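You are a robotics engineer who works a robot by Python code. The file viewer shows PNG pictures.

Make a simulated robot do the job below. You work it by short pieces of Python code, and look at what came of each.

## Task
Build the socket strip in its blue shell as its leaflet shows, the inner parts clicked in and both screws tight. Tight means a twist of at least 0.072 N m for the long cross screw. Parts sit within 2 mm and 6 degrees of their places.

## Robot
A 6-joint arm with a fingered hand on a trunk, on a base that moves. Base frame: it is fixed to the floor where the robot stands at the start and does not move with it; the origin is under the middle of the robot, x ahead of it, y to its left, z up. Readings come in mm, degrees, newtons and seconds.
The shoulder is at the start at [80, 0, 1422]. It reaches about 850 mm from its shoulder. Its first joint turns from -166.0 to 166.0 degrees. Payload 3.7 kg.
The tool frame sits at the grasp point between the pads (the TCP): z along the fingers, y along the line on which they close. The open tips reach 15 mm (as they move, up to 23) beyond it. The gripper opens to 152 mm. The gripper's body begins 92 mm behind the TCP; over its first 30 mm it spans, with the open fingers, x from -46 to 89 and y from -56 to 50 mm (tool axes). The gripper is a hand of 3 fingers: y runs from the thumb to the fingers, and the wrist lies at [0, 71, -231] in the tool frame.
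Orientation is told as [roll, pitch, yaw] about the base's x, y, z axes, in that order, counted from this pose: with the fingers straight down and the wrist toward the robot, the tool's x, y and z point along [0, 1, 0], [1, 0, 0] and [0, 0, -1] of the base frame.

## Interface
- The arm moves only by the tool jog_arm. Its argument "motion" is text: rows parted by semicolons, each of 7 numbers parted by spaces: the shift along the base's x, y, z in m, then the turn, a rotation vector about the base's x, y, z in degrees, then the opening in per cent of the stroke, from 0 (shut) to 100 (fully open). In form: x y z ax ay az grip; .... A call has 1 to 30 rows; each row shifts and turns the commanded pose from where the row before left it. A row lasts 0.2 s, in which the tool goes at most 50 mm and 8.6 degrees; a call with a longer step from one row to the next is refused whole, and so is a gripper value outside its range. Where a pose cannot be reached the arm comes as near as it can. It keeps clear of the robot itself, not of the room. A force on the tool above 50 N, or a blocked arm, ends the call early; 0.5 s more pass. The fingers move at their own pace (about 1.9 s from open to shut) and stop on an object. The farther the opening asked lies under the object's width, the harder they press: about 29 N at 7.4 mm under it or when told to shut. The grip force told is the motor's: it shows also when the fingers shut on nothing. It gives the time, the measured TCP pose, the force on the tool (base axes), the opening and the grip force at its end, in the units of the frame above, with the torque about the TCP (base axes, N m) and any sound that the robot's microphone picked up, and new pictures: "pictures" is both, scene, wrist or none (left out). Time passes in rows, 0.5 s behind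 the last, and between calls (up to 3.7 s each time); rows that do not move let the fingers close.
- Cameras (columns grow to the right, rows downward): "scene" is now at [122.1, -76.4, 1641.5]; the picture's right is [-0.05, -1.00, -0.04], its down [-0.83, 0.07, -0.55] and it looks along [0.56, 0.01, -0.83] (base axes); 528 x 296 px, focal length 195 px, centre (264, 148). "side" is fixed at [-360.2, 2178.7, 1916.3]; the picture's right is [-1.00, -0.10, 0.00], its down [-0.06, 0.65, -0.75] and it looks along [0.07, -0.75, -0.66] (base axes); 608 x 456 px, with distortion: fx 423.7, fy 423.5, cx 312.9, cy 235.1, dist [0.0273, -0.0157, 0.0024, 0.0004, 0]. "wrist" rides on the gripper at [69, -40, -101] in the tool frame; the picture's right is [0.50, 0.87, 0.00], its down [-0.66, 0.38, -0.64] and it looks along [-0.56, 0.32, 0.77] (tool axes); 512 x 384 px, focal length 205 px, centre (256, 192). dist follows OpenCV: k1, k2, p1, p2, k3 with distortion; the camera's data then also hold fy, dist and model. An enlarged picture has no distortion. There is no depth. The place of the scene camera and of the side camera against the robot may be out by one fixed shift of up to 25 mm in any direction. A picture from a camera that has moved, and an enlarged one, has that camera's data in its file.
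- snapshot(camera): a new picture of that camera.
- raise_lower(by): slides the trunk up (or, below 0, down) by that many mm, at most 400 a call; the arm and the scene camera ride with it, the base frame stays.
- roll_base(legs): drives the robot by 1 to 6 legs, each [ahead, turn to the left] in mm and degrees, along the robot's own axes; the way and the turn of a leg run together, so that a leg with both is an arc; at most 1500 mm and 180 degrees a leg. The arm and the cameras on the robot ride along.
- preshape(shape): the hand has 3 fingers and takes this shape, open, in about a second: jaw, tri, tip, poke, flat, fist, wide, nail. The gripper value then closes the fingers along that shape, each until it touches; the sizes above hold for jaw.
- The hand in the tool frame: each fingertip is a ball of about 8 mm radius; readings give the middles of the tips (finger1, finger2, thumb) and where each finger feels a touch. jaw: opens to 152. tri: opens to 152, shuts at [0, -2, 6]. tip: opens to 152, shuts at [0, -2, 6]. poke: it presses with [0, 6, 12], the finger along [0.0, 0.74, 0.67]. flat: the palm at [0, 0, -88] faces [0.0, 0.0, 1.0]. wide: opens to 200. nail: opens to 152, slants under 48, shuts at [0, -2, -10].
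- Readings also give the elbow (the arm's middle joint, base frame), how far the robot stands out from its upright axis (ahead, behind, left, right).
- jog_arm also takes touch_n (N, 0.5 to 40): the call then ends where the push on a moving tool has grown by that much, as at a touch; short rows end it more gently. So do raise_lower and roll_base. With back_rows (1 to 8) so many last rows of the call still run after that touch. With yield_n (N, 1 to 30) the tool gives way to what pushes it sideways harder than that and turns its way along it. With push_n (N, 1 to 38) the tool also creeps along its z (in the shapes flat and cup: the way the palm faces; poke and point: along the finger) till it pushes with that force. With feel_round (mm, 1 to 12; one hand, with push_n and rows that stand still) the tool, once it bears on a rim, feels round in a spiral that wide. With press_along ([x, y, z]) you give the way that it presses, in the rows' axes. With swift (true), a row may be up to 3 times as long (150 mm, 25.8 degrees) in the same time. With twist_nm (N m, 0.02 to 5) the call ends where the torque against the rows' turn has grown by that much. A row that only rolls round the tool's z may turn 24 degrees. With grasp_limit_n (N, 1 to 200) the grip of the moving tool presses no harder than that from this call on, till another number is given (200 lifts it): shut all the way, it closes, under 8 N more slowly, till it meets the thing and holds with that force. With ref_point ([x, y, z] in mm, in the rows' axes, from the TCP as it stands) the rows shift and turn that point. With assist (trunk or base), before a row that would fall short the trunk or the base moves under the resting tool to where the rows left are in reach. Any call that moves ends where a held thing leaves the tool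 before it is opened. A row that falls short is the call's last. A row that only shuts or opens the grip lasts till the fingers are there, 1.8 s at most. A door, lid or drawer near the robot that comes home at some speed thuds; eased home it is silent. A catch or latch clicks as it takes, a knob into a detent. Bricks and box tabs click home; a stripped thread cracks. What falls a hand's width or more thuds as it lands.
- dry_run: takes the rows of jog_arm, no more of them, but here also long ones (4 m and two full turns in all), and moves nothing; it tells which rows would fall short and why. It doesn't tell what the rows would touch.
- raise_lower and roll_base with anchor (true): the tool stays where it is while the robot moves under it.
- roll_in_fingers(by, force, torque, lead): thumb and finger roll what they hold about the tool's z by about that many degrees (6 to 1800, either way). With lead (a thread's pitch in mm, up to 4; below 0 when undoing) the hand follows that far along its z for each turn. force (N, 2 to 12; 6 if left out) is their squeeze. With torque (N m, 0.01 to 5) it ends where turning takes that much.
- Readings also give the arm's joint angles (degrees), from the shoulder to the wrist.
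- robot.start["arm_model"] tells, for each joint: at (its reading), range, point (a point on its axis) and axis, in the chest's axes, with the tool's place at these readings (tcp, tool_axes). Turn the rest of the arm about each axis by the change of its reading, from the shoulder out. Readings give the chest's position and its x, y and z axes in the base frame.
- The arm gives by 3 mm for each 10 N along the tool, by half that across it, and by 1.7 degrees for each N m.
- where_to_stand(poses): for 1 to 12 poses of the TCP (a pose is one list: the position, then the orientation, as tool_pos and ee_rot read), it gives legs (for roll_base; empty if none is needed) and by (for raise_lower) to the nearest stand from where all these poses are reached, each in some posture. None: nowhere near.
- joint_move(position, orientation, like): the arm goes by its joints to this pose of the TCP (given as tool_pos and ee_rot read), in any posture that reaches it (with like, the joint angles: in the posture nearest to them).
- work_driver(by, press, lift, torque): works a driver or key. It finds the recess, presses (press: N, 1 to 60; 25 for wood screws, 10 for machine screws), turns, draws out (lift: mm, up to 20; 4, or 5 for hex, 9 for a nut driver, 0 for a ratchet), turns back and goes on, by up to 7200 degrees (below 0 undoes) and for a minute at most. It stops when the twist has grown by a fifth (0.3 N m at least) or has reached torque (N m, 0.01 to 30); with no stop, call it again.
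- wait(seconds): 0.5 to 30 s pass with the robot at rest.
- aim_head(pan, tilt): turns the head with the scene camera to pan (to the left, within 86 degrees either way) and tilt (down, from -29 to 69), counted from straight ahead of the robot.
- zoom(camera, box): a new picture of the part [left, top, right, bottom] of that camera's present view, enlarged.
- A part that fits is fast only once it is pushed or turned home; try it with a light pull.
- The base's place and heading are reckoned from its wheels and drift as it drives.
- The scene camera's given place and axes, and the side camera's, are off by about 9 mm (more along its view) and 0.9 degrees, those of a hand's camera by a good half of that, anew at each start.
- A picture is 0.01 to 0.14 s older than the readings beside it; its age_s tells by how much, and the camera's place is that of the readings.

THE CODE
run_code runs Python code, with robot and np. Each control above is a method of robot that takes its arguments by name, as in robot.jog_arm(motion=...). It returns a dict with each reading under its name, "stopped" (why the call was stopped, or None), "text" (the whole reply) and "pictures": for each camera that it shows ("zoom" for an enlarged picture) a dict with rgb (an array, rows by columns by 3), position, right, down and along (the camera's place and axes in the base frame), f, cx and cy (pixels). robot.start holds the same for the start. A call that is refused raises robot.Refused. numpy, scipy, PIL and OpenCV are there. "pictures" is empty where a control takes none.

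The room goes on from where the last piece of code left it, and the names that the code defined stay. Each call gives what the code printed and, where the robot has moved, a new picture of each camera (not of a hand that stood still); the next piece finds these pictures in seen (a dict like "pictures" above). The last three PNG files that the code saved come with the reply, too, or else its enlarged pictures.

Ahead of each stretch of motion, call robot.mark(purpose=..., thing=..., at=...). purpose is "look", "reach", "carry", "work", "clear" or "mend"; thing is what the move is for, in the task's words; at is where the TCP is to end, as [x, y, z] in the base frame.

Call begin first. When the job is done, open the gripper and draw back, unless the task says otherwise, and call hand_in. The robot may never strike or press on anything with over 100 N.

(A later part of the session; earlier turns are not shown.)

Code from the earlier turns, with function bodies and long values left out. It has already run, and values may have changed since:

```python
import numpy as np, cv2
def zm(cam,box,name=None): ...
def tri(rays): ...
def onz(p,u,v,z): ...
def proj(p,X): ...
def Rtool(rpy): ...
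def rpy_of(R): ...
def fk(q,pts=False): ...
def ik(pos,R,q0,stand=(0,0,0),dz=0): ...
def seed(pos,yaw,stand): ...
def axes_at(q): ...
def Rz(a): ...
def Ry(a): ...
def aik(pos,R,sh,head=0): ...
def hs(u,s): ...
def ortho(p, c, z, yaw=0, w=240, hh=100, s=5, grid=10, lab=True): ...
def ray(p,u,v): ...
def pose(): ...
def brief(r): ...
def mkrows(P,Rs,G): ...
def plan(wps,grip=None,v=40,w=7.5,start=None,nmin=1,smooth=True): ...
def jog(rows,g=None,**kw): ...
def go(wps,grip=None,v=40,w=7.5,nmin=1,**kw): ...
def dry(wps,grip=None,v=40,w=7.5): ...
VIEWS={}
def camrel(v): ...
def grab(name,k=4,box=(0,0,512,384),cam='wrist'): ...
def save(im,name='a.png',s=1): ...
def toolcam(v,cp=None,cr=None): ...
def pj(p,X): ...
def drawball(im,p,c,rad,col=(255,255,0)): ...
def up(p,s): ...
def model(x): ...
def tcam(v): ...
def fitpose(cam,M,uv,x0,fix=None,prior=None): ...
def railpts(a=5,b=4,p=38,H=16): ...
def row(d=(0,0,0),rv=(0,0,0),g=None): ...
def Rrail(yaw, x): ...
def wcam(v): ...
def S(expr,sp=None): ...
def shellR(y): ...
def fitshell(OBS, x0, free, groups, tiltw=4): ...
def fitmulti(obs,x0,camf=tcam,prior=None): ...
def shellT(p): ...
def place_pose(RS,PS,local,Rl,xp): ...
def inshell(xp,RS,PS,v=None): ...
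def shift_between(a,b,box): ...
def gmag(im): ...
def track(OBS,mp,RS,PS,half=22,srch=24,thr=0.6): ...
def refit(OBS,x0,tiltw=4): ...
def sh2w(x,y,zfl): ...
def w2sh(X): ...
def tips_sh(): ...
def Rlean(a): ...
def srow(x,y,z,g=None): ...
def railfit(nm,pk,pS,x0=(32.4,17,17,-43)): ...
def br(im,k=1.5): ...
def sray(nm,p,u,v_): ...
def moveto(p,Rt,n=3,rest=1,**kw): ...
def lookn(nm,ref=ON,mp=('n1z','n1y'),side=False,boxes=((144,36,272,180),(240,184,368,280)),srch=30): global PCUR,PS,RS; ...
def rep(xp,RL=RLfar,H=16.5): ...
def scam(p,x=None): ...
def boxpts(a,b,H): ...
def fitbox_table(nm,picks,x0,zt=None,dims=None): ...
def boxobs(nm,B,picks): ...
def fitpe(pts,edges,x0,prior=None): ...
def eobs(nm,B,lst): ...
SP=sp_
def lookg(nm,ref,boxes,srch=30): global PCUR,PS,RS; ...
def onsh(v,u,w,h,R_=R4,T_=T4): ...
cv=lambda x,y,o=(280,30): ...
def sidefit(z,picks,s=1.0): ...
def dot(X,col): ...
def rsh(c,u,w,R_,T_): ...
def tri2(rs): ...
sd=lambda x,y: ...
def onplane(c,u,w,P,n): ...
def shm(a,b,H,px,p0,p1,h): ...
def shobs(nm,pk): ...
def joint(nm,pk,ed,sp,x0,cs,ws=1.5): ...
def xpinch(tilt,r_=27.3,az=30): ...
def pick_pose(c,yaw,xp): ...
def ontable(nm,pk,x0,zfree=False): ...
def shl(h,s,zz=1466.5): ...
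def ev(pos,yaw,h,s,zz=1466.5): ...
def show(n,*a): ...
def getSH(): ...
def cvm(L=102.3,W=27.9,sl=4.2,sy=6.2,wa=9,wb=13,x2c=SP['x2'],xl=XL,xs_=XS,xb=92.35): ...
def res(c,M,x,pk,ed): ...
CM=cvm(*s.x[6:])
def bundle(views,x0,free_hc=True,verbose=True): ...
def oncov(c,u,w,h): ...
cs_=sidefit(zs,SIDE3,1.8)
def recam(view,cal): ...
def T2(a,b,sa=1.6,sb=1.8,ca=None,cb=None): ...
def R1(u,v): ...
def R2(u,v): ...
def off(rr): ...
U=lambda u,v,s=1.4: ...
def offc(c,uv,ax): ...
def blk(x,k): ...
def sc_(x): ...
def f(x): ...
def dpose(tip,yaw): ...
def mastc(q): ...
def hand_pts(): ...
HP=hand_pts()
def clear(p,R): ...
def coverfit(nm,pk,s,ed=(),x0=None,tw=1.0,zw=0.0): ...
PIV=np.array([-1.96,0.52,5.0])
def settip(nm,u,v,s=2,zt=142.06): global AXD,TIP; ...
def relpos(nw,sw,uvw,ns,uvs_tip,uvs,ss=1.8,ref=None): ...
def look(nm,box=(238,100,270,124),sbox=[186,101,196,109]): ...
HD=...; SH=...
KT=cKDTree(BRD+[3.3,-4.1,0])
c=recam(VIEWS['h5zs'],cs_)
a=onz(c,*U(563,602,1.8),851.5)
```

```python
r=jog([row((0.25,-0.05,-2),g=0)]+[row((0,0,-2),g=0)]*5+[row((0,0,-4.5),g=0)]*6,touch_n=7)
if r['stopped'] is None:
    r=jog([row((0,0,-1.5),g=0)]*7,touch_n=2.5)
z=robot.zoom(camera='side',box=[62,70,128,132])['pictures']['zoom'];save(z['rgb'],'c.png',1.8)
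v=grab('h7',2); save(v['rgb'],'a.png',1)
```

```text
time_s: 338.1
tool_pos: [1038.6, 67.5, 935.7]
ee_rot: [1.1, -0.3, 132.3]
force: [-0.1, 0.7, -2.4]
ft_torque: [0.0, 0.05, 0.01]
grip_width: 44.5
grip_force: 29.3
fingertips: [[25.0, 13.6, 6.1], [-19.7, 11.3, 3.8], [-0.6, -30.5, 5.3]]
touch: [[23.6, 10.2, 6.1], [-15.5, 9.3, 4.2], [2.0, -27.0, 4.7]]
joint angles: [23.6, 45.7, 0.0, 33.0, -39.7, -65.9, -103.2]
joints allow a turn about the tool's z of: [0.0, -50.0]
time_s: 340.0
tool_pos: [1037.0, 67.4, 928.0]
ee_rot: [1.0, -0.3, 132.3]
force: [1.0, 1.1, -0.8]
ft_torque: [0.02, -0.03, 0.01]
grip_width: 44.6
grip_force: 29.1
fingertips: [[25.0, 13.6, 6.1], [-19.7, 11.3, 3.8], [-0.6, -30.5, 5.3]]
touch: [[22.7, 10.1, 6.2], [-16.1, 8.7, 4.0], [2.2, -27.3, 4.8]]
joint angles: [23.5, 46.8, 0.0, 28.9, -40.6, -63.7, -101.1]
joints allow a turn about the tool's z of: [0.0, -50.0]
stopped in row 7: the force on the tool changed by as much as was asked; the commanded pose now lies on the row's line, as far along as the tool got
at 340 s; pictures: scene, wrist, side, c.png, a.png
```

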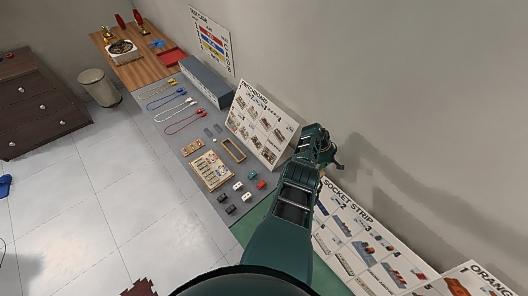

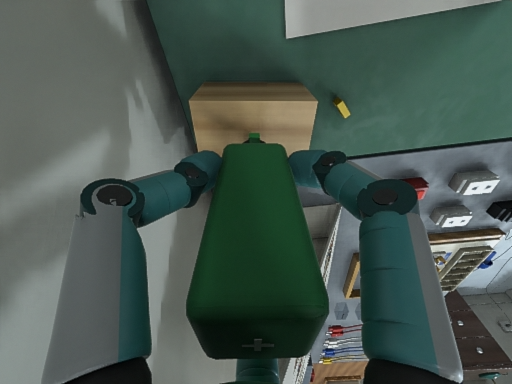

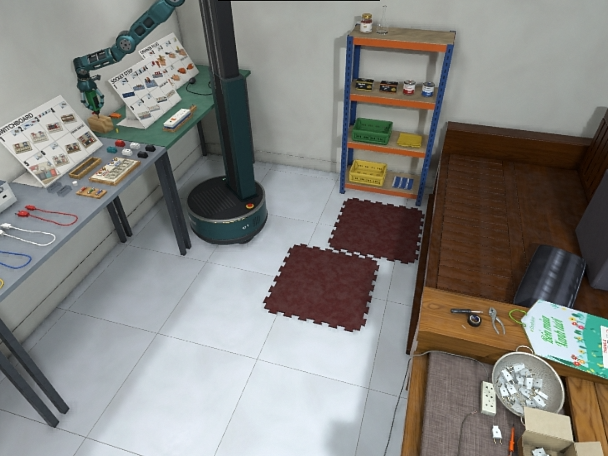

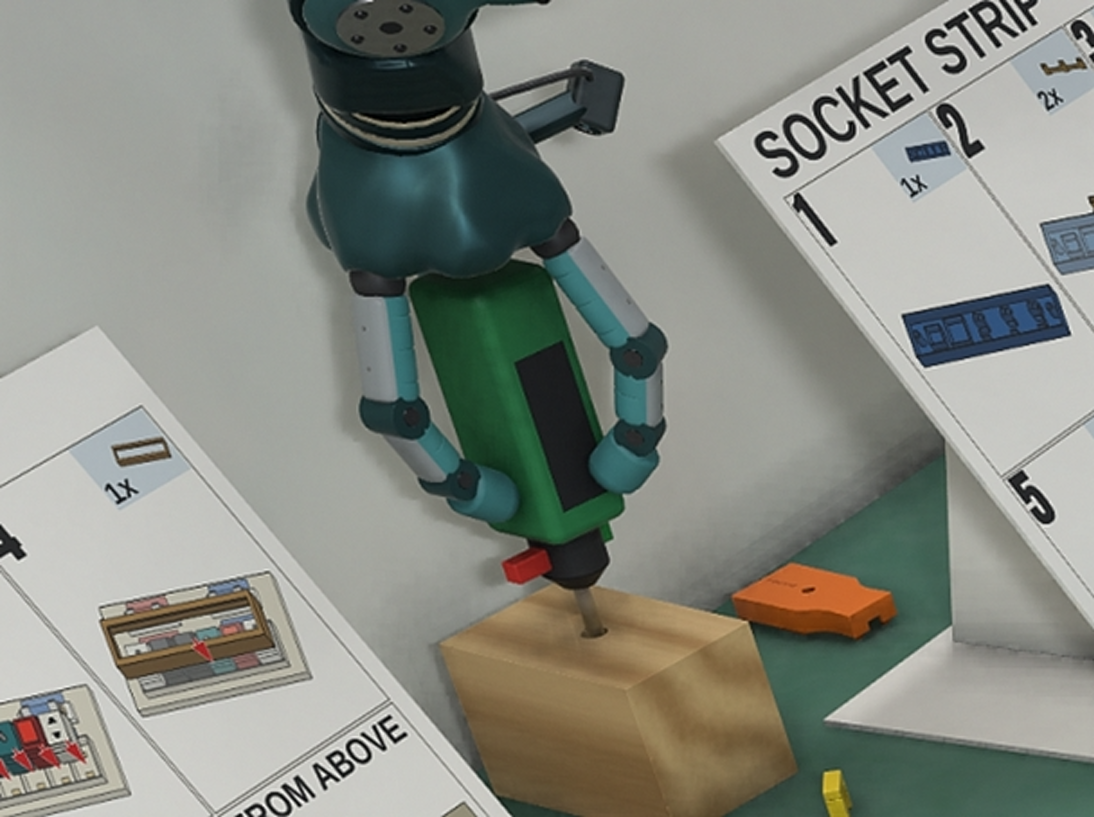

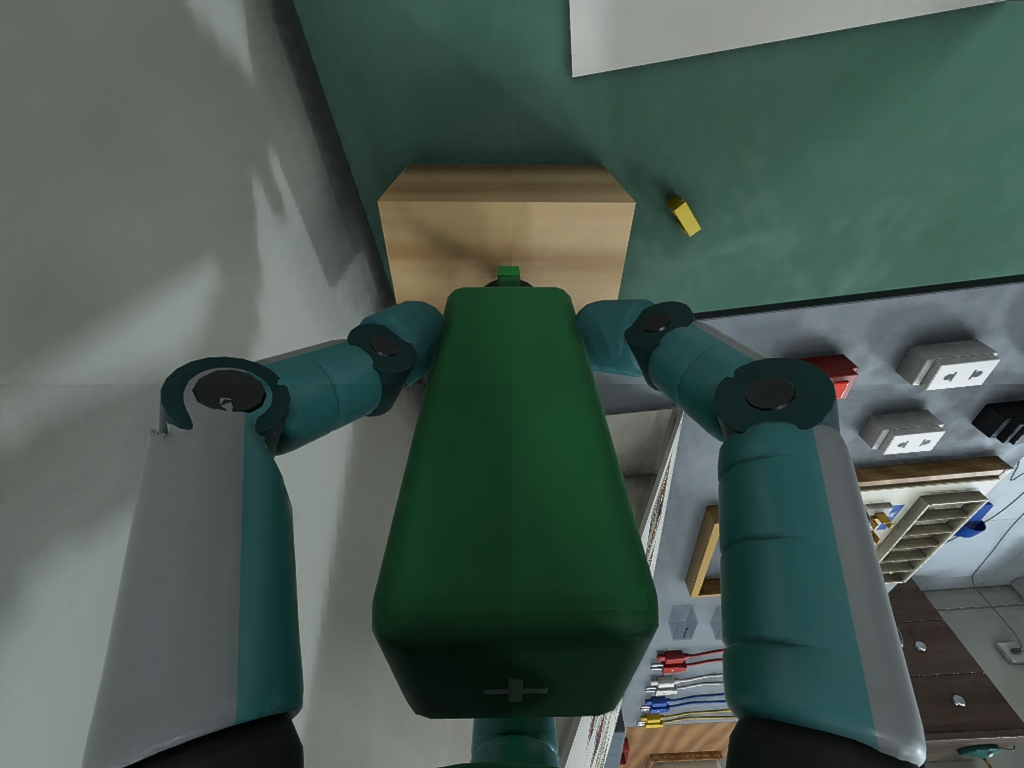

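```python
tp,tR=pose()
HP_drv=HP
HP_empty=HP[27:]
def clearE(p,R): return min(KT.query(p+R@a)[0]-r for a,r in HP_empty)
def check(Y,cl=clearE):
    for y in Y:
        q,m=aik(y[:3],Rtool(y[3:]),SH,HD);print(y[[0,1,2,5]].round(0),None if q is None else q[[0,1,3,4,5,6]].round(0),'m',round(m),'mast',round(mastc(q)) if q is not None else None,'leaf',int(cl(y[:3],Rtool(y[3:]))))
S2=np.array([602.0,-236.5,816.0])
wps=[([1037,68,1045],132),([940,95,1062],132),([830,70,990],128),([715,-70,905],112),([602,-236.5,868],80)]
rows,Y,g=plan(wps,46,v=42);check(Y)
print(len(rows),robot.dry_run(motion='; '.join(rows))['text'])
```

```text
[1037.   67.  928.  132.] [ 23.  49.  25. -41. -62. -99.] m 5 mast 349 leaf 44
[1037.   68.  948.  132.] [  23.   45.   38.  -39.  -69. -105.] m 18 mast 336 leaf 45
[1037.   68.  988.  132.] [  23.   42.   51.  -37.  -78. -112.] m 31 mast 327 leaf 42
[1034.   69. 1025.  132.] [  23.   42.   61.  -36.  -85. -117.] m 30 mast 324 leaf 41
[1014.   74. 1048.  132.] [  22.   39.   72.  -36.  -92. -121.] m 23 mast 315 leaf 41
[ 978.   85. 1055.  132.] [  19.   33.   83.  -37.  -98. -123.] m 17 mast 297 leaf 49
[ 941.   91. 1055.  132.] [  17.   28.   93.  -39. -103. -123.] m 12 mast 276 leaf 39
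[ 907.   88. 1040.  131.] [  15.   23.   99.  -40. -105. -122.] m 10 mast 248 leaf 23
[ 874.   80. 1019.  130.] [  14.   16.  104.  -40. -105. -120.] m 10 mast 216 leaf 23
[842.  71. 998. 128.] [  13.   10.  108.  -41. -105. -116.] m 10 mast 183 leaf 33
[815.  51. 979. 126.] [  14.    4.  111.  -41. -104. -114.] m 11 mast 150 leaf 44
[792.  24. 962. 123.] [  16.   -1.  114.  -41. -102. -111.] m 13 mast 118 leaf 53
[769.  -4. 945. 120.] [  20.   -6.  116.  -40.  -99. -109.] m 16 mast 87 leaf 61
[746. -32. 928. 116.] [  24.  -11.  117.  -39.  -95. -108.] m 20 mast 60 leaf 69
[724. -60. 912. 113.] [  30.  -16.  117.  -39.  -91. -107.] m 24 mast 39 leaf 78
[701. -91. 901. 108.] [  38.  -19.  117.  -38.  -86. -107.] m 29 mast 28 leaf 86
[ 679. -123.  893.  102.] [  48.  -22.  117.  -38.  -82. -108.] m 30 mast 29 leaf 94
[ 657. -155.  886.   96.] [  59.  -23.  116.  -37.  -77. -111.] m 31 mast 42 leaf 101
[ 635. -188.  879.   89.] [  72.  -23.  114.  -35.  -72. -115.] m 33 mast 62 leaf 108
[ 613. -220.  872.   83.] [  83.  -21.  112.  -34.  -68. -120.] m 35 mast 84 leaf 116
[ 602. -237.  868.   80.] [  89.  -20.  110.  -33.  -67. -122.] m 37 mast 93 leaf 120
20 every row is in reach
fingertips at the last pose, as now bent (base frame): [[581.0, -218.0, 862.0], [625.0, -228.0, 863.0], [598.0, -266.0, 863.0]]
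at 340 s; pictures: scene, wrist, side
```

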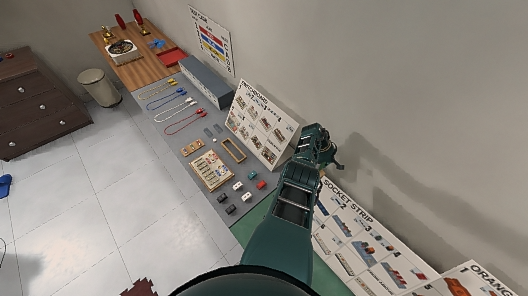

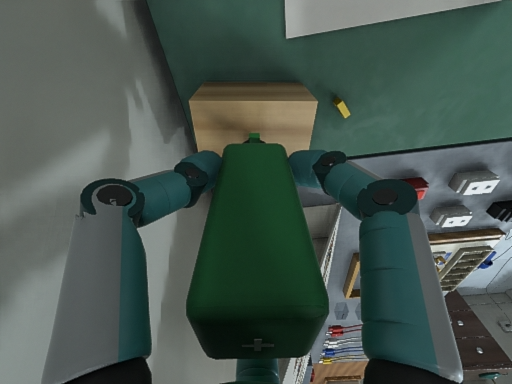

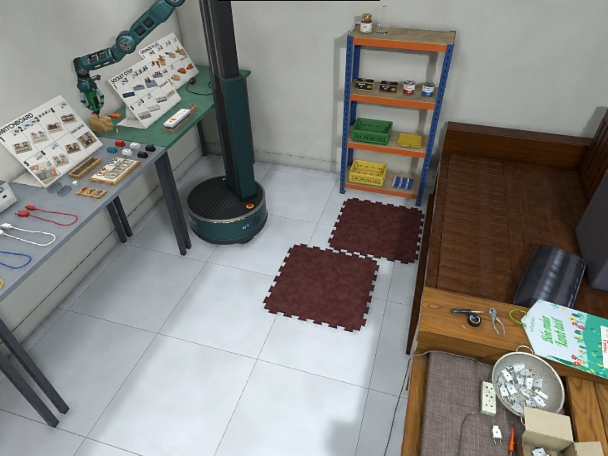

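```python
robot.mark(purpose='clear',thing='electric driver',at=[1037,68,1032])
r=jog([row(g=46),row((0,0,14),g=46),row((0,0,34),g=46),row((0,0,36),g=46),row((0,0,20),g=46)])
z=robot.zoom(camera='side',box=[62,70,128,132])['pictures']['zoom'];save(z['rgb'],'c.png',1.8)
v=grab('i0',2)
wps=[([1010,80,1055],132),([935,108,1062],132),([825,80,1000],128),([715,-70,905],112),([602,-236.5,862],80)]
rows,Y,g=plan(wps,18,v=42)
rows=[' '.join(x.split()[:-1]+['46.00']) if i<3 else x for i,x in enumerate(rows)]
print(min(clearE(y[:3],Rtool(y[3:])) for y in Y))
t=robot.dry_run(motion='; '.join(rows))['text'];print(len(rows),t)
if 'every row is in reach' in t and r['tool_pos'][2]>1026:
    robot.mark(purpose='reach',thing='first cross screw',at=[602,-236,823])
    r=jog(rows)
    v=grab('i1',3,(85,0,427,256)); save(v['rgb'],'a.png',1)
```

```text
time_s: 342.6
tool_pos: [1036.5, 67.7, 1032.8]
ee_rot: [1.0, -0.3, 132.3]
force: [0.2, 0.4, 0.9]
ft_torque: [0.02, -0.04, 0.01]
grip_width: 70.7
grip_force: 0.0
fingertips: [[37.9, 21.5, 6.2], [-37.0, 20.6, 7.3], [0.0, -42.0, 6.3]]
joint angles: [23.5, 42.4, 0.0, 61.1, -35.8, -85.7, -118.7]
joints allow a turn about the tool's z of: [40.0, -50.0]
35.598941592746996
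17 every row is in reach
fingertips at the last pose, as now bent (base frame): [[570.0, -208.0, 855.0], [644.0, -222.0, 855.0], [596.0, -279.0, 855.0]]
time_s: 346.9
tool_pos: [605.3, -238.5, 861.9]
ee_rot: [0.3, 0.2, 80.0]
force: [0.7, 0.6, 0.3]
ft_torque: [0.0, 0.0, -0.03]
grip_width: 27.5
grip_force: 0.1
fingertips: [[18.9, 11.1, 5.8], [-19.0, 11.7, 6.0], [0.2, -21.2, 5.8]]
joint angles: [89.5, -18.8, 0.0, 107.7, -33.6, -65.4, -121.3]
joints allow a turn about the tool's z of: [80.0, -30.0]
at 347 s; pictures: scene, wrist, side, c.png, a.png
```

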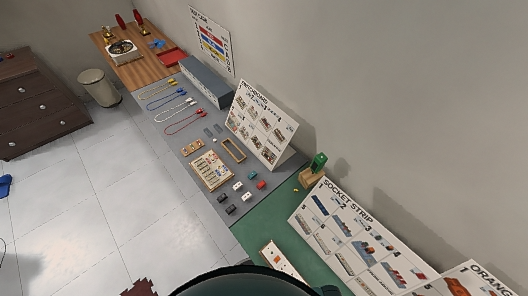

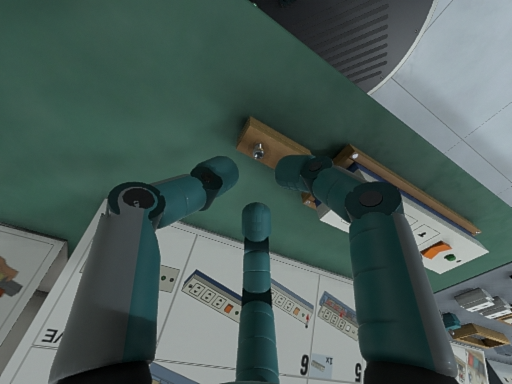

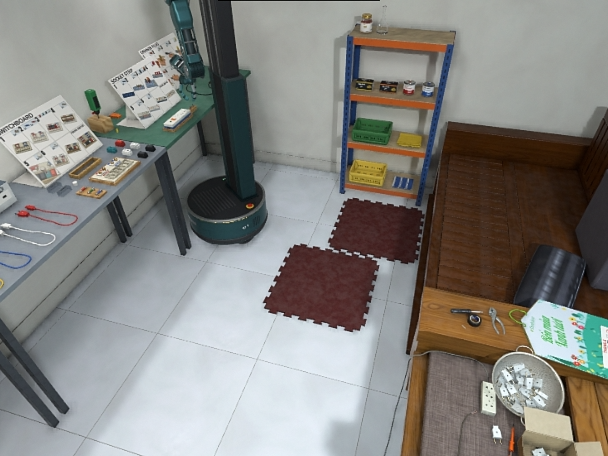

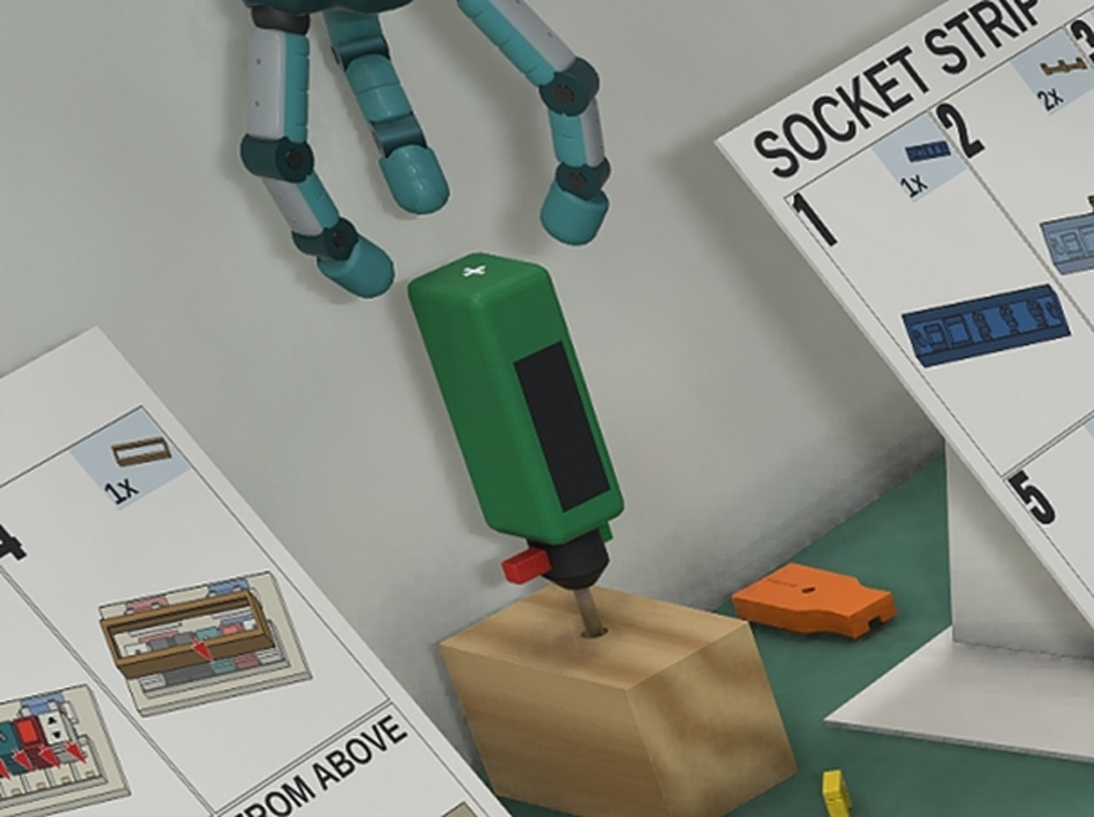

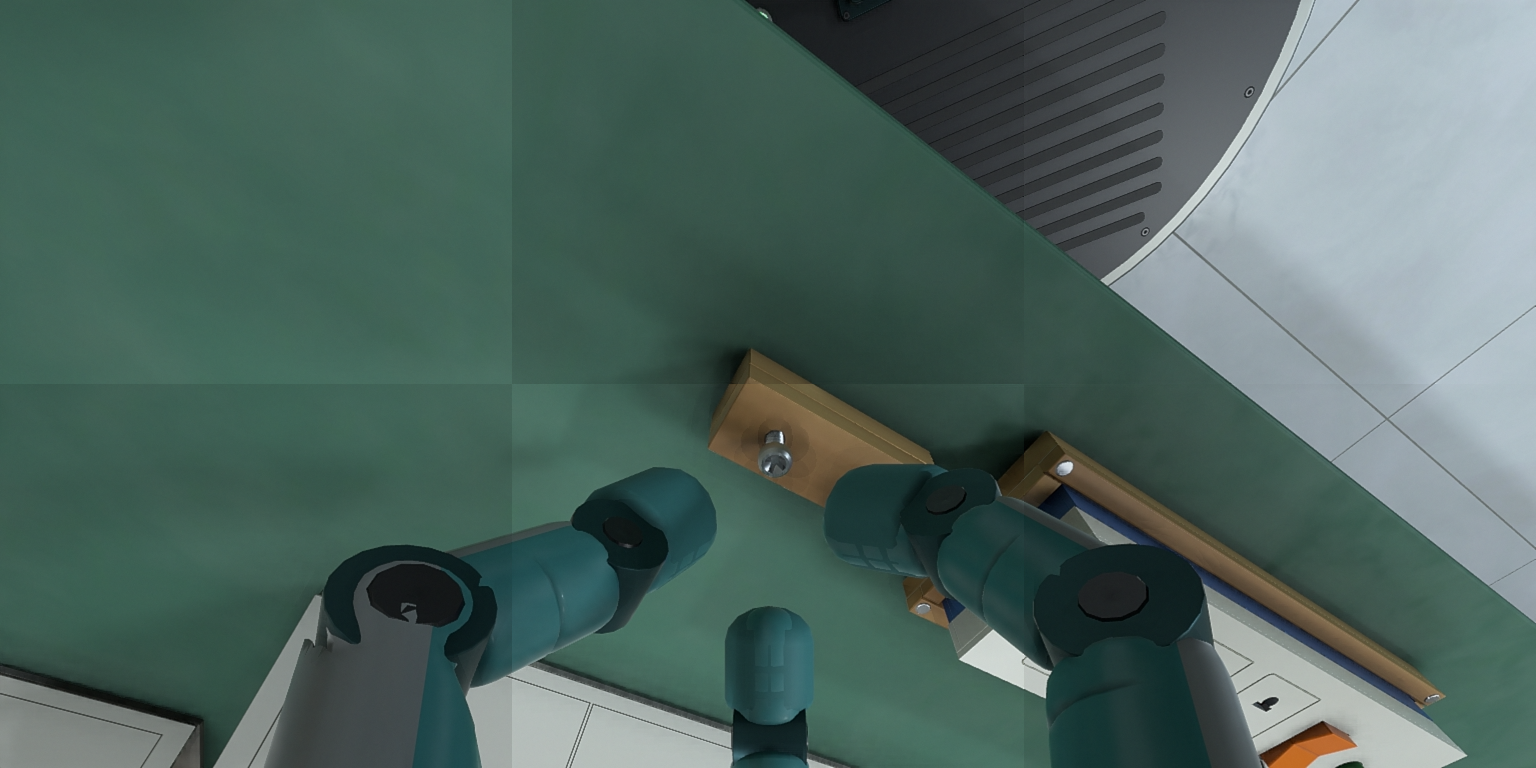

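```python
v=grab('i1z',6,(228,110,313,174)); save(v['rgb'],'a.png',2)
z=robot.zoom(camera='side',box=[176,88,208,112])['pictures']['zoom'];VIEWS['i1s']=z;save(z['rgb'],'b.png',1.8)
print({k:SP[k] for k in('nx','ny','nz')})
```

```text
{'nx': np.float64(107.2143592101359), 'ny': np.float64(32.93794720518673), 'nz': np.float64(-10.329800508886166)}
at 347 s; pictures: a.png, b.png
```

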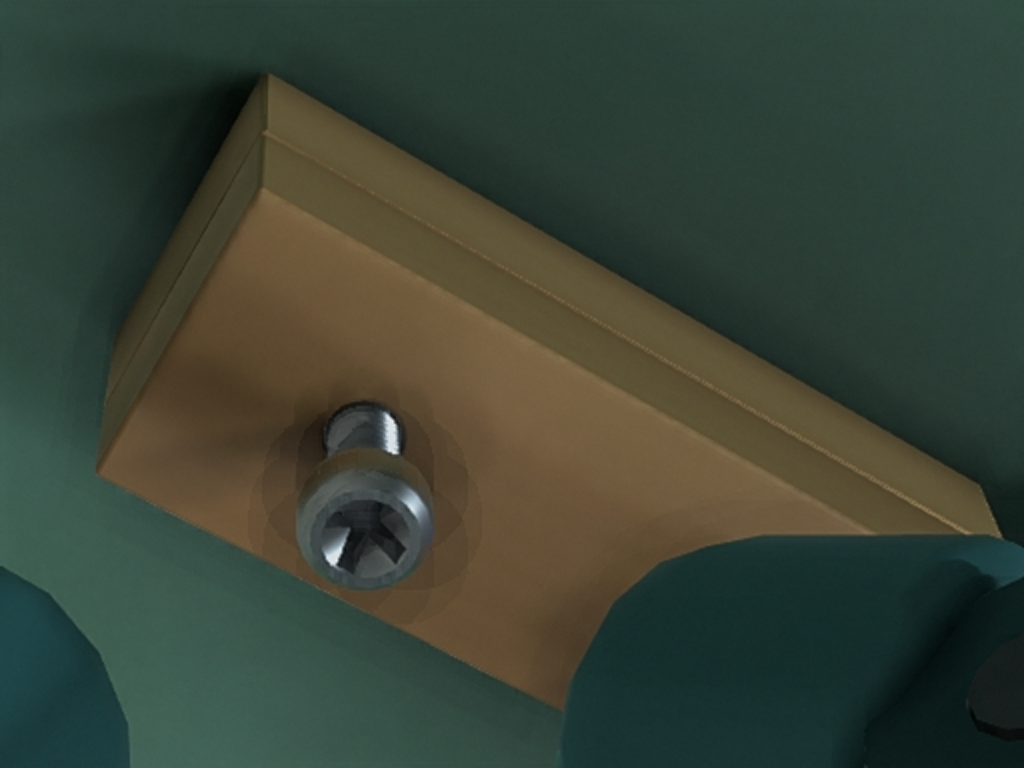

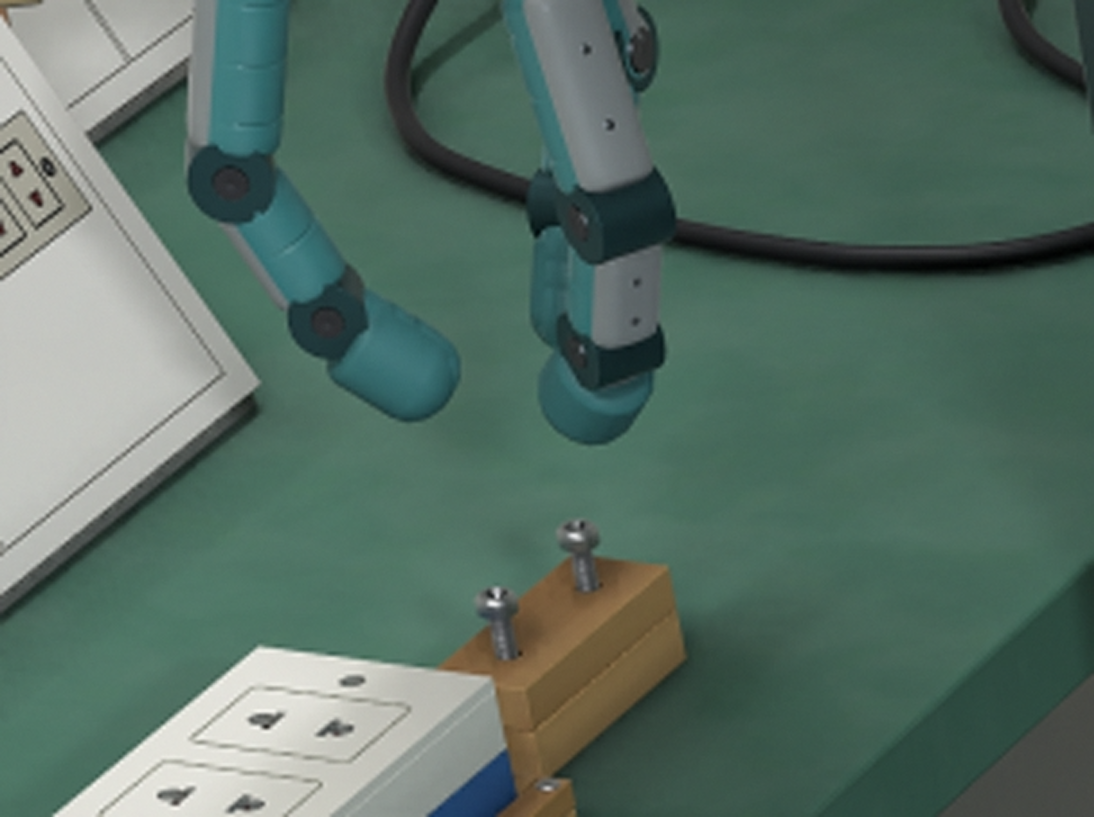

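```python
CM.update({'n+-':np.array([107.21,-32.94,25.93+0.8]),'n++':np.array([107.21,32.94,25.93+0.8]),'n--':np.array([-107.21,-32.94,25.93+0.8])})
xc,CW=coverfit('i1',{'n+-':(1064,467),'n++':(922,608),'n--':(1431,698),'++':(960,659),'--':(1467,756)},1,x0=np.array([636,-51,822,0,0,-10.1]),tw=3)
c=wcam(VIEWS['i1z']);tp,tR=pose()
for z in (801,802,803):
    a,b,h=onz(c,*U(261,187,2),z),onz(c,*U(97,472,2),z),onz(c,*U(364,434,2),z)
    e0,e1=onz(c,*U(269,72,2),z-20.5),onz(c,*U(983,486,2),z-20.5)
    hd=onz(c,*U(365,540,2),z+14)
    print(z,'width',np.linalg.norm(a-b).round(2),'len',np.linalg.norm(e0-e1).round(2),'hole',h.round(1),'head',hd.round(1),'corner',(a-e0).round(1))
print('s2 by strip',CW([188.3,-0.8,6]).round(1),'hR',CW([92.35,0,0]).round(1),'hL',CW([-92.35,0,0]).round(1))
```

```text
cover [636.14 -51.94 823.5   -0.17  -0.   -10.35] [-0.2  0.3  0.1 -1.  -0.7 -0.2  0.1  0.2  0.7  0.3 -0.5 -0.   0. ]
801 width 24.13 len 66.24 hole [ 603.2 -237.1  801. ] head [ 603.8 -237.   815. ] corner [ 0.3  0.  20.5]
802 width 23.98 len 65.87 hole [ 602.8 -237.3  802. ] head [ 603.2 -237.2  816. ] corner [ 0.3  0.  20.5]
803 width 23.82 len 65.5 hole [ 602.3 -237.5  803. ] head [ 602.7 -237.4  817. ] corner [ 0.2 -0.  20.5]
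s2 by strip [ 601.5 -237.1  818.1] hR [ 619.5 -142.8  823.8] hL [652.7  38.9 823.2]
at 347 s; pictures: none, as the robot has not moved
```

```python
r=jog([row((-0.9,0.5,-10),g=18),row((-0.9,0.6,-16),g=18),row((-0.3,0.2,-9.5),g=12),row((0,0,-4),g=12)])
def look2(nm,sbox=[184,99,198,110],box=(224,160,288,208)):
    v=grab(nm,8,box); save(v['rgb'],'a.png',2)
    z=robot.zoom(camera='side',box=sbox)['pictures']['zoom'];VIEWS[nm+'s']=z
    save(z['rgb'],'b.png',1.8)
look2('i2')
```

```text
time_s: 348.2
tool_pos: [602.9, -236.7, 820.8]
ee_rot: [0.3, 0.2, 80.0]
force: [-0.3, 0.1, 0.3]
ft_torque: [0.0, -0.01, 0.02]
grip_width: 17.0
grip_force: 0.0
fingertips: [[12.5, 7.6, 5.1], [-14.2, 8.1, 5.0], [0.3, -15.9, 6.8]]
joint angles: [89.8, -17.7, 0.0, 98.1, -36.1, -58.2, -116.0]
joints allow a turn about the tool's z of: [100.0, -30.0]
at 349 s; pictures: scene, wrist, side, a.png, b.png
```

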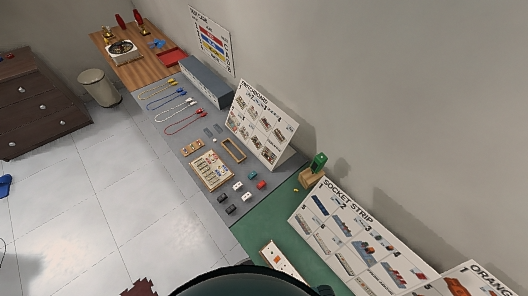

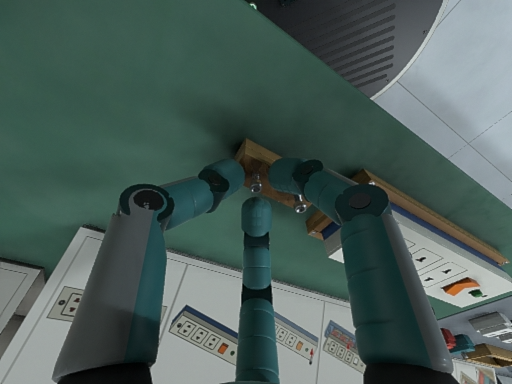

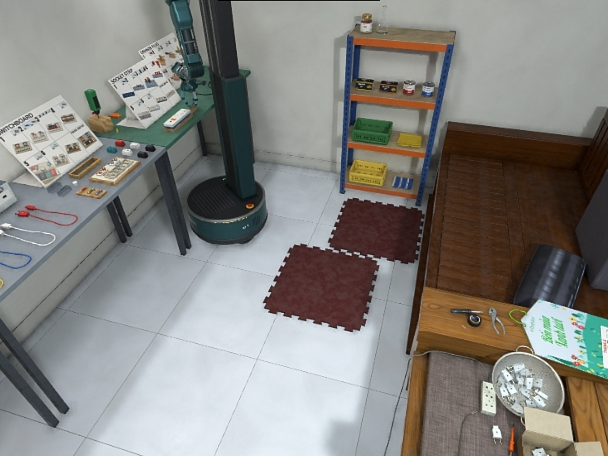

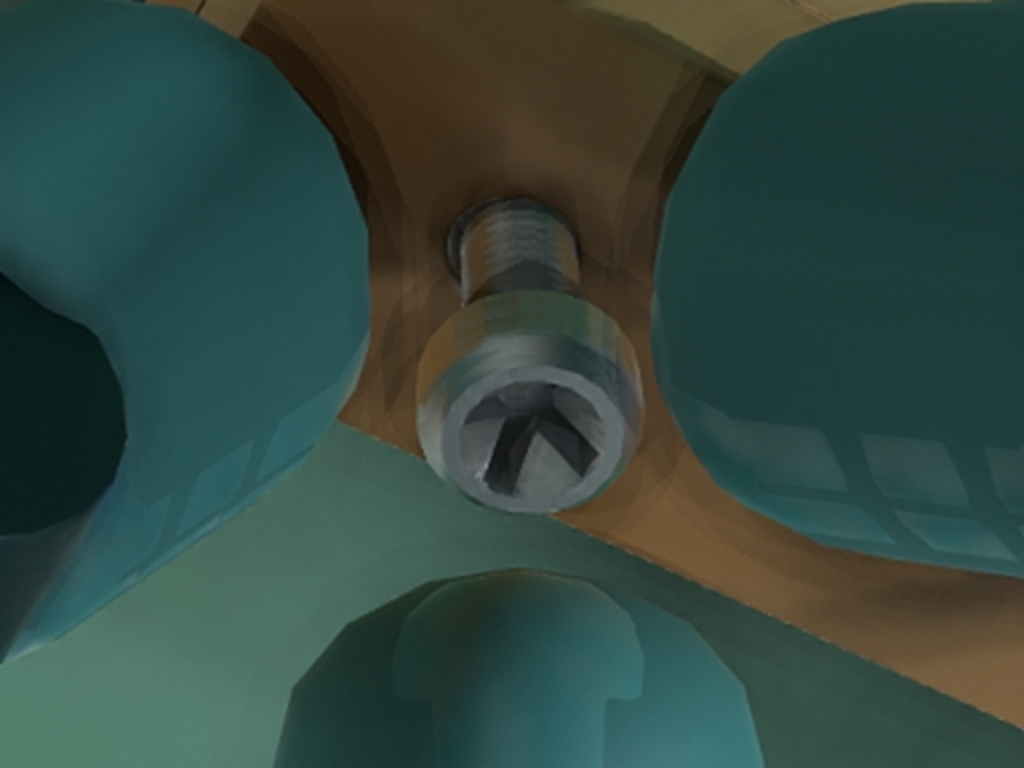

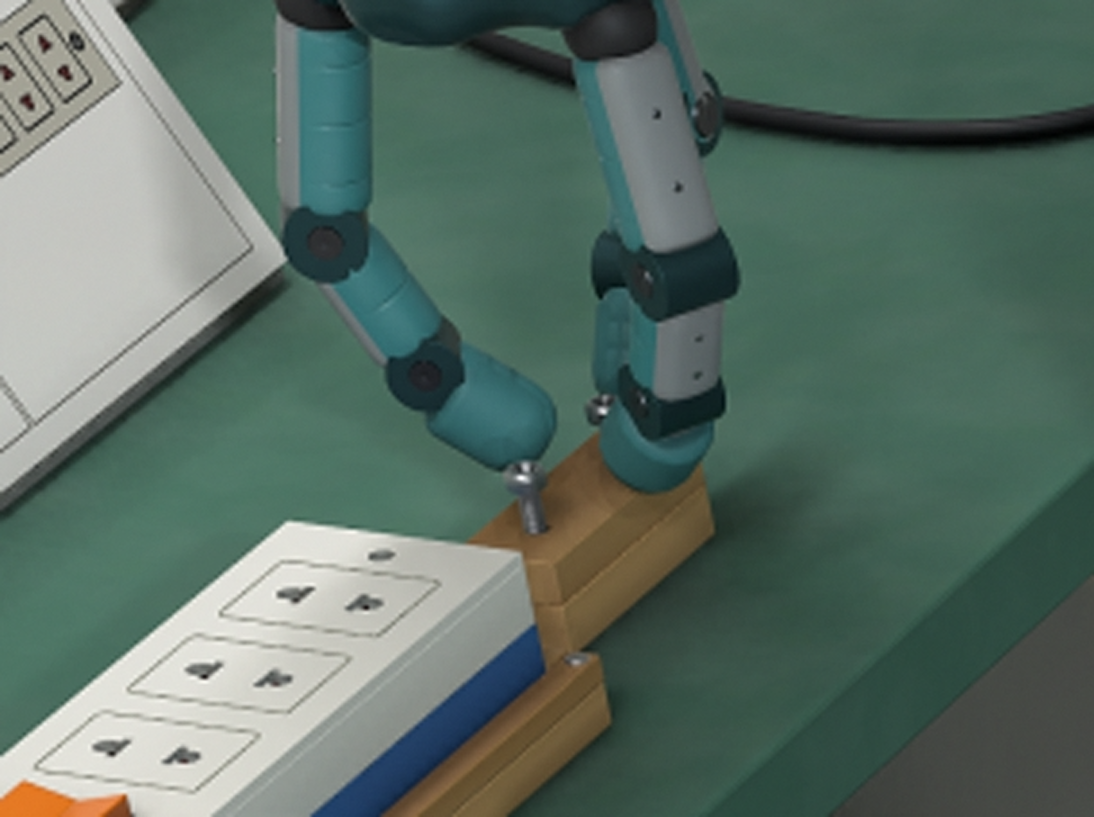

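```python
c=tcam(VIEWS['i2'])
for z in (4,5,6,7):
    hd=onz(c,*U(533,438,2),z);h=onz(c,*U(513,252,2),z+14)
    w=np.linalg.norm(onz(c,*U(417,400,2),z+2.5)-onz(c,*U(644,400,2),z+2.5))
    print(z,'head',hd.round(2),'hole',h.round(2),'dia',w.round(2))
c1=tcam(VIEWS['i1z']);print(np.linalg.norm(onz(c1,*U(296,520,2),45.6+2.5)-onz(c1,*U(435,520,2),45.6+2.5)))
v=grab('i2b',4,(192,120,320,216)); save(v['rgb'],'a.png',2)
```

```text
4 head [ 2.22 -0.27  4.  ] hole [ 0.96 -0.44 18.  ] dia 9.11
5 head [1.53 0.14 5.  ] hole [ 0.34 -0.09 19.  ] dia 9.2
6 head [0.84 0.55 6.  ] hole [-0.28  0.27 20.  ] dia 9.28
7 head [0.15 0.96 7.  ] hole [-0.9   0.63 21.  ] dia 9.37
9.253893509111043
at 349 s; pictures: a.png
```

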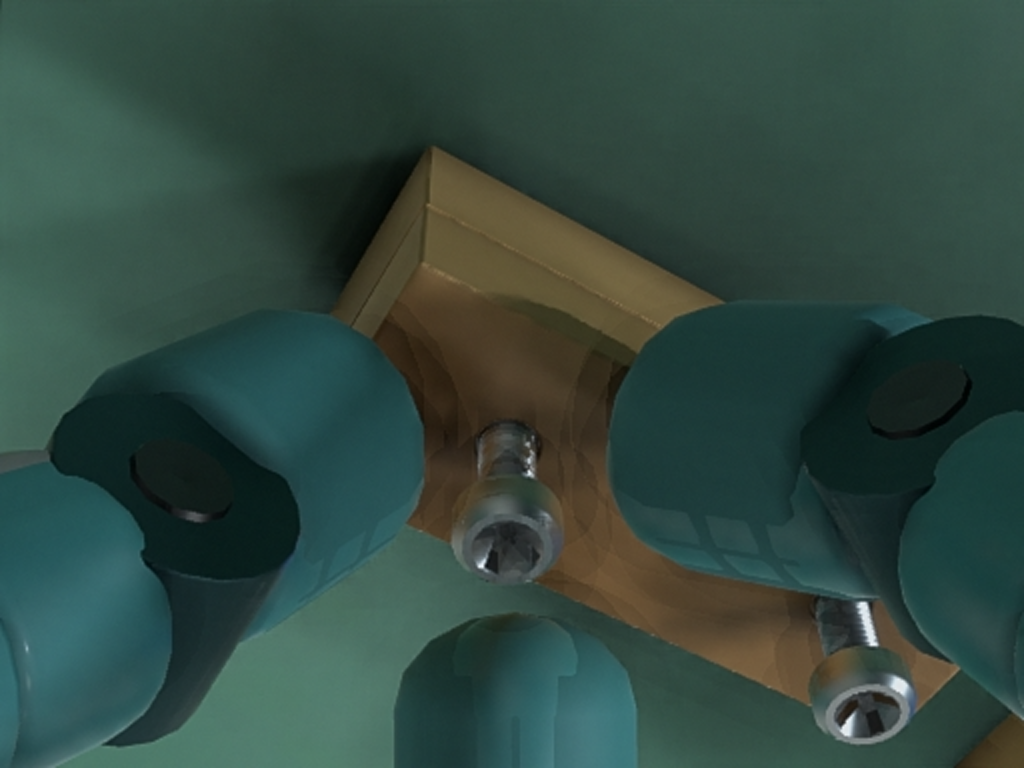

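```python
c=tcam(VIEWS['i2b'])
for z in (5,6,7):
    print(z,onz(c,*U(508,548,2),z).round(2),onz(c,*U(509,447,2),z+14).round(2),np.linalg.norm(onz(c,*U(508,548,2),z)-onz(c,*U(867,713,2),z)).round(2))
robot.mark(purpose='reach',thing='first cross screw',at=[603,-237,821])
r=jog([row(g=3),row(g=3)],grasp_limit_n=5)
look2('i3')
```

```text
5 [ 0.14 -0.37  5.  ] [ 0.08 -0.26 19.  ] 36.5
6 [-0.57  0.04  6.  ] [-0.54  0.09 20.  ] 36.86
7 [-1.28  0.44  7.  ] [-1.16  0.45 21.  ] 37.22
time_s: 350.1
tool_pos: [602.6, -236.6, 820.9]
ee_rot: [0.3, 0.2, 80.0]
force: [-0.8, -0.3, -0.2]
mean force: [-0.14, -0.04, -0.02]
ft_torque: [-0.01, 0.02, 0.02]
grip_width: 6.8
grip_force: 4.9
fingertips: [[8.9, 4.6, 6.1], [-9.8, 4.9, 4.9], [0.2, -10.0, 6.4]]
touch: [[4.4, 1.6, 5.8], [-4.0, 2.5, 6.0], [0.2, -3.7, 6.9]]
joint angles: [89.8, -17.8, 0.0, 98.1, -36.2, -58.2, -116.0]
joints allow a turn about the tool's z of: [100.0, -30.0]
at 350 s; pictures: scene, wrist, side, a.png, b.png
```

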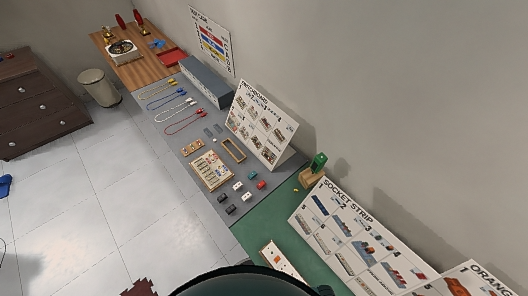

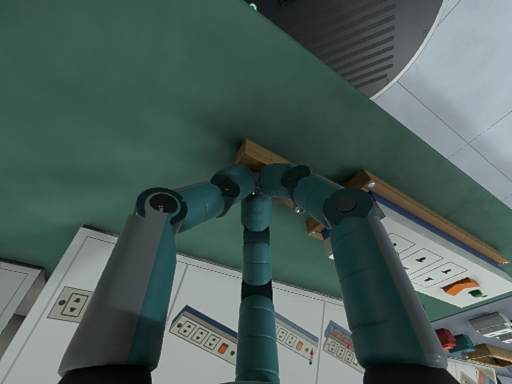

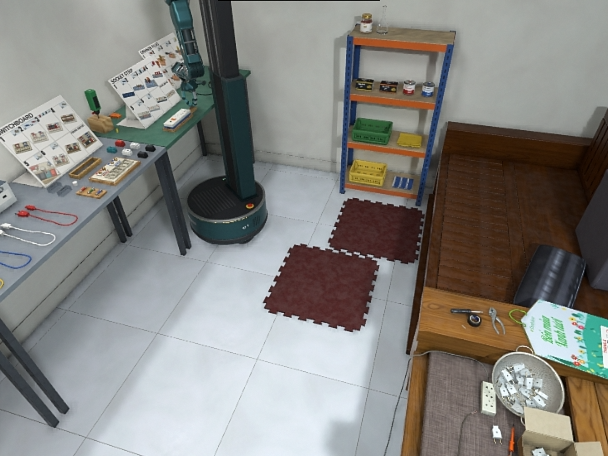

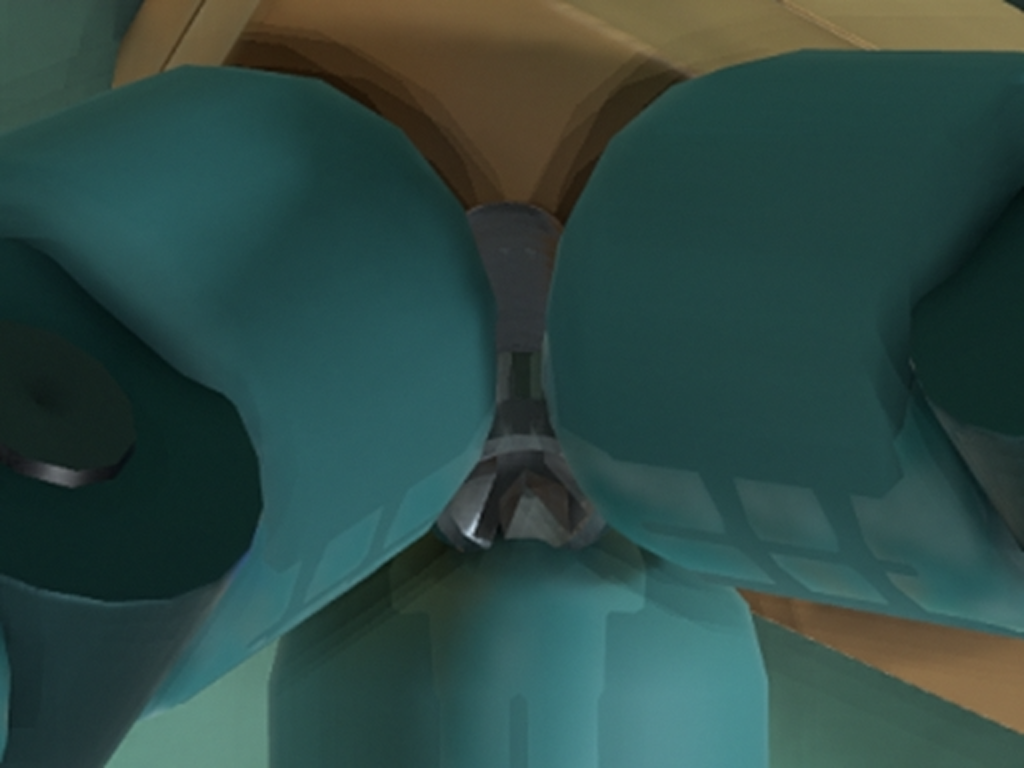

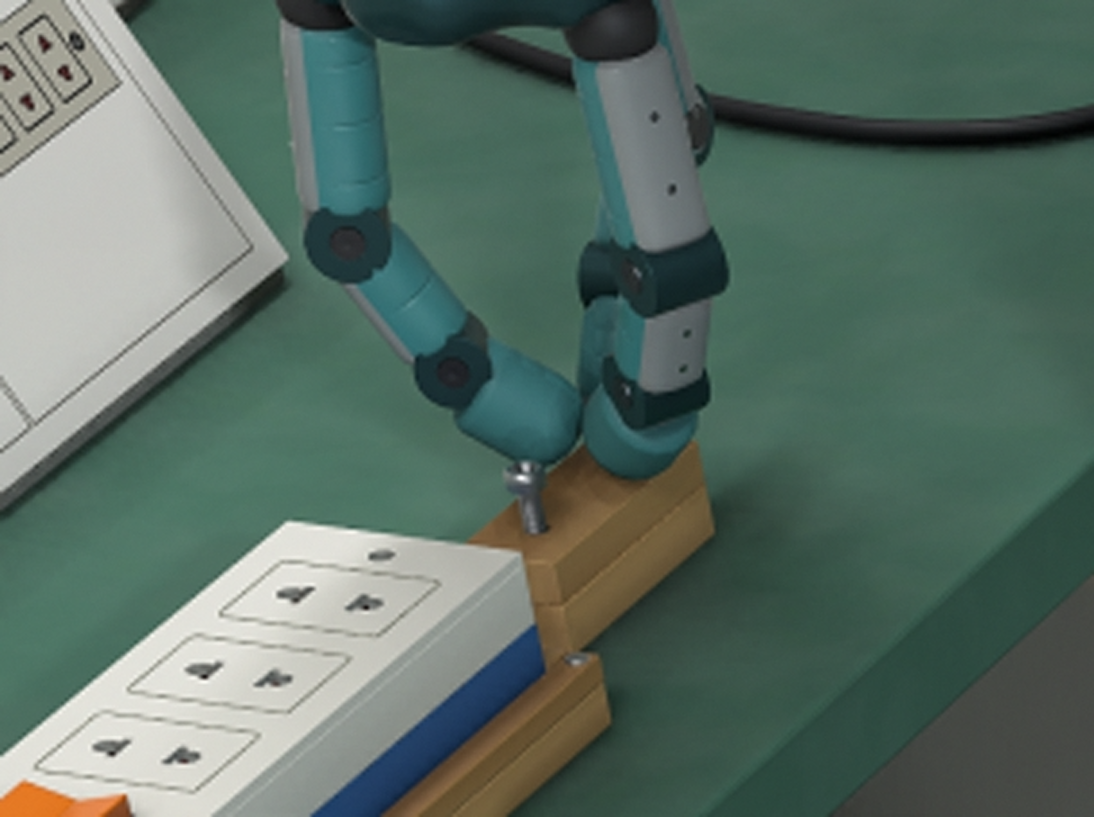

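```python
robot.mark(purpose='carry',thing='first cross screw',at=[619,-143,838])
r=jog([row((0,0,3),g=3),row((0,0,6),g=3),row((0,0,8),g=3),row((0,0,12),g=3),row((0,0,11),g=3)])
look2('i4',sbox=[184,95,198,106],box=(224,152,288,200))
```

```text
time_s: 351.5
tool_pos: [602.1, -235.8, 860.6]
ee_rot: [0.3, 0.2, 80.0]
force: [0.6, 0.6, 0.2]
ft_torque: [0.02, 0.01, 0.0]
grip_width: 6.5
grip_force: 4.6
fingertips: [[8.9, 4.6, 6.1], [-9.3, 5.2, 5.1], [0.2, -10.0, 6.4]]
touch: [[4.9, 1.9, 6.3], [-4.5, 2.5, 6.1], [-0.2, -4.8, 5.7]]
joint angles: [89.5, -19.4, 0.0, 108.2, -33.6, -65.3, -121.1]
joints allow a turn about the tool's z of: [80.0, -30.0]
at 352 s; pictures: scene, wrist, side, a.png, b.png
```

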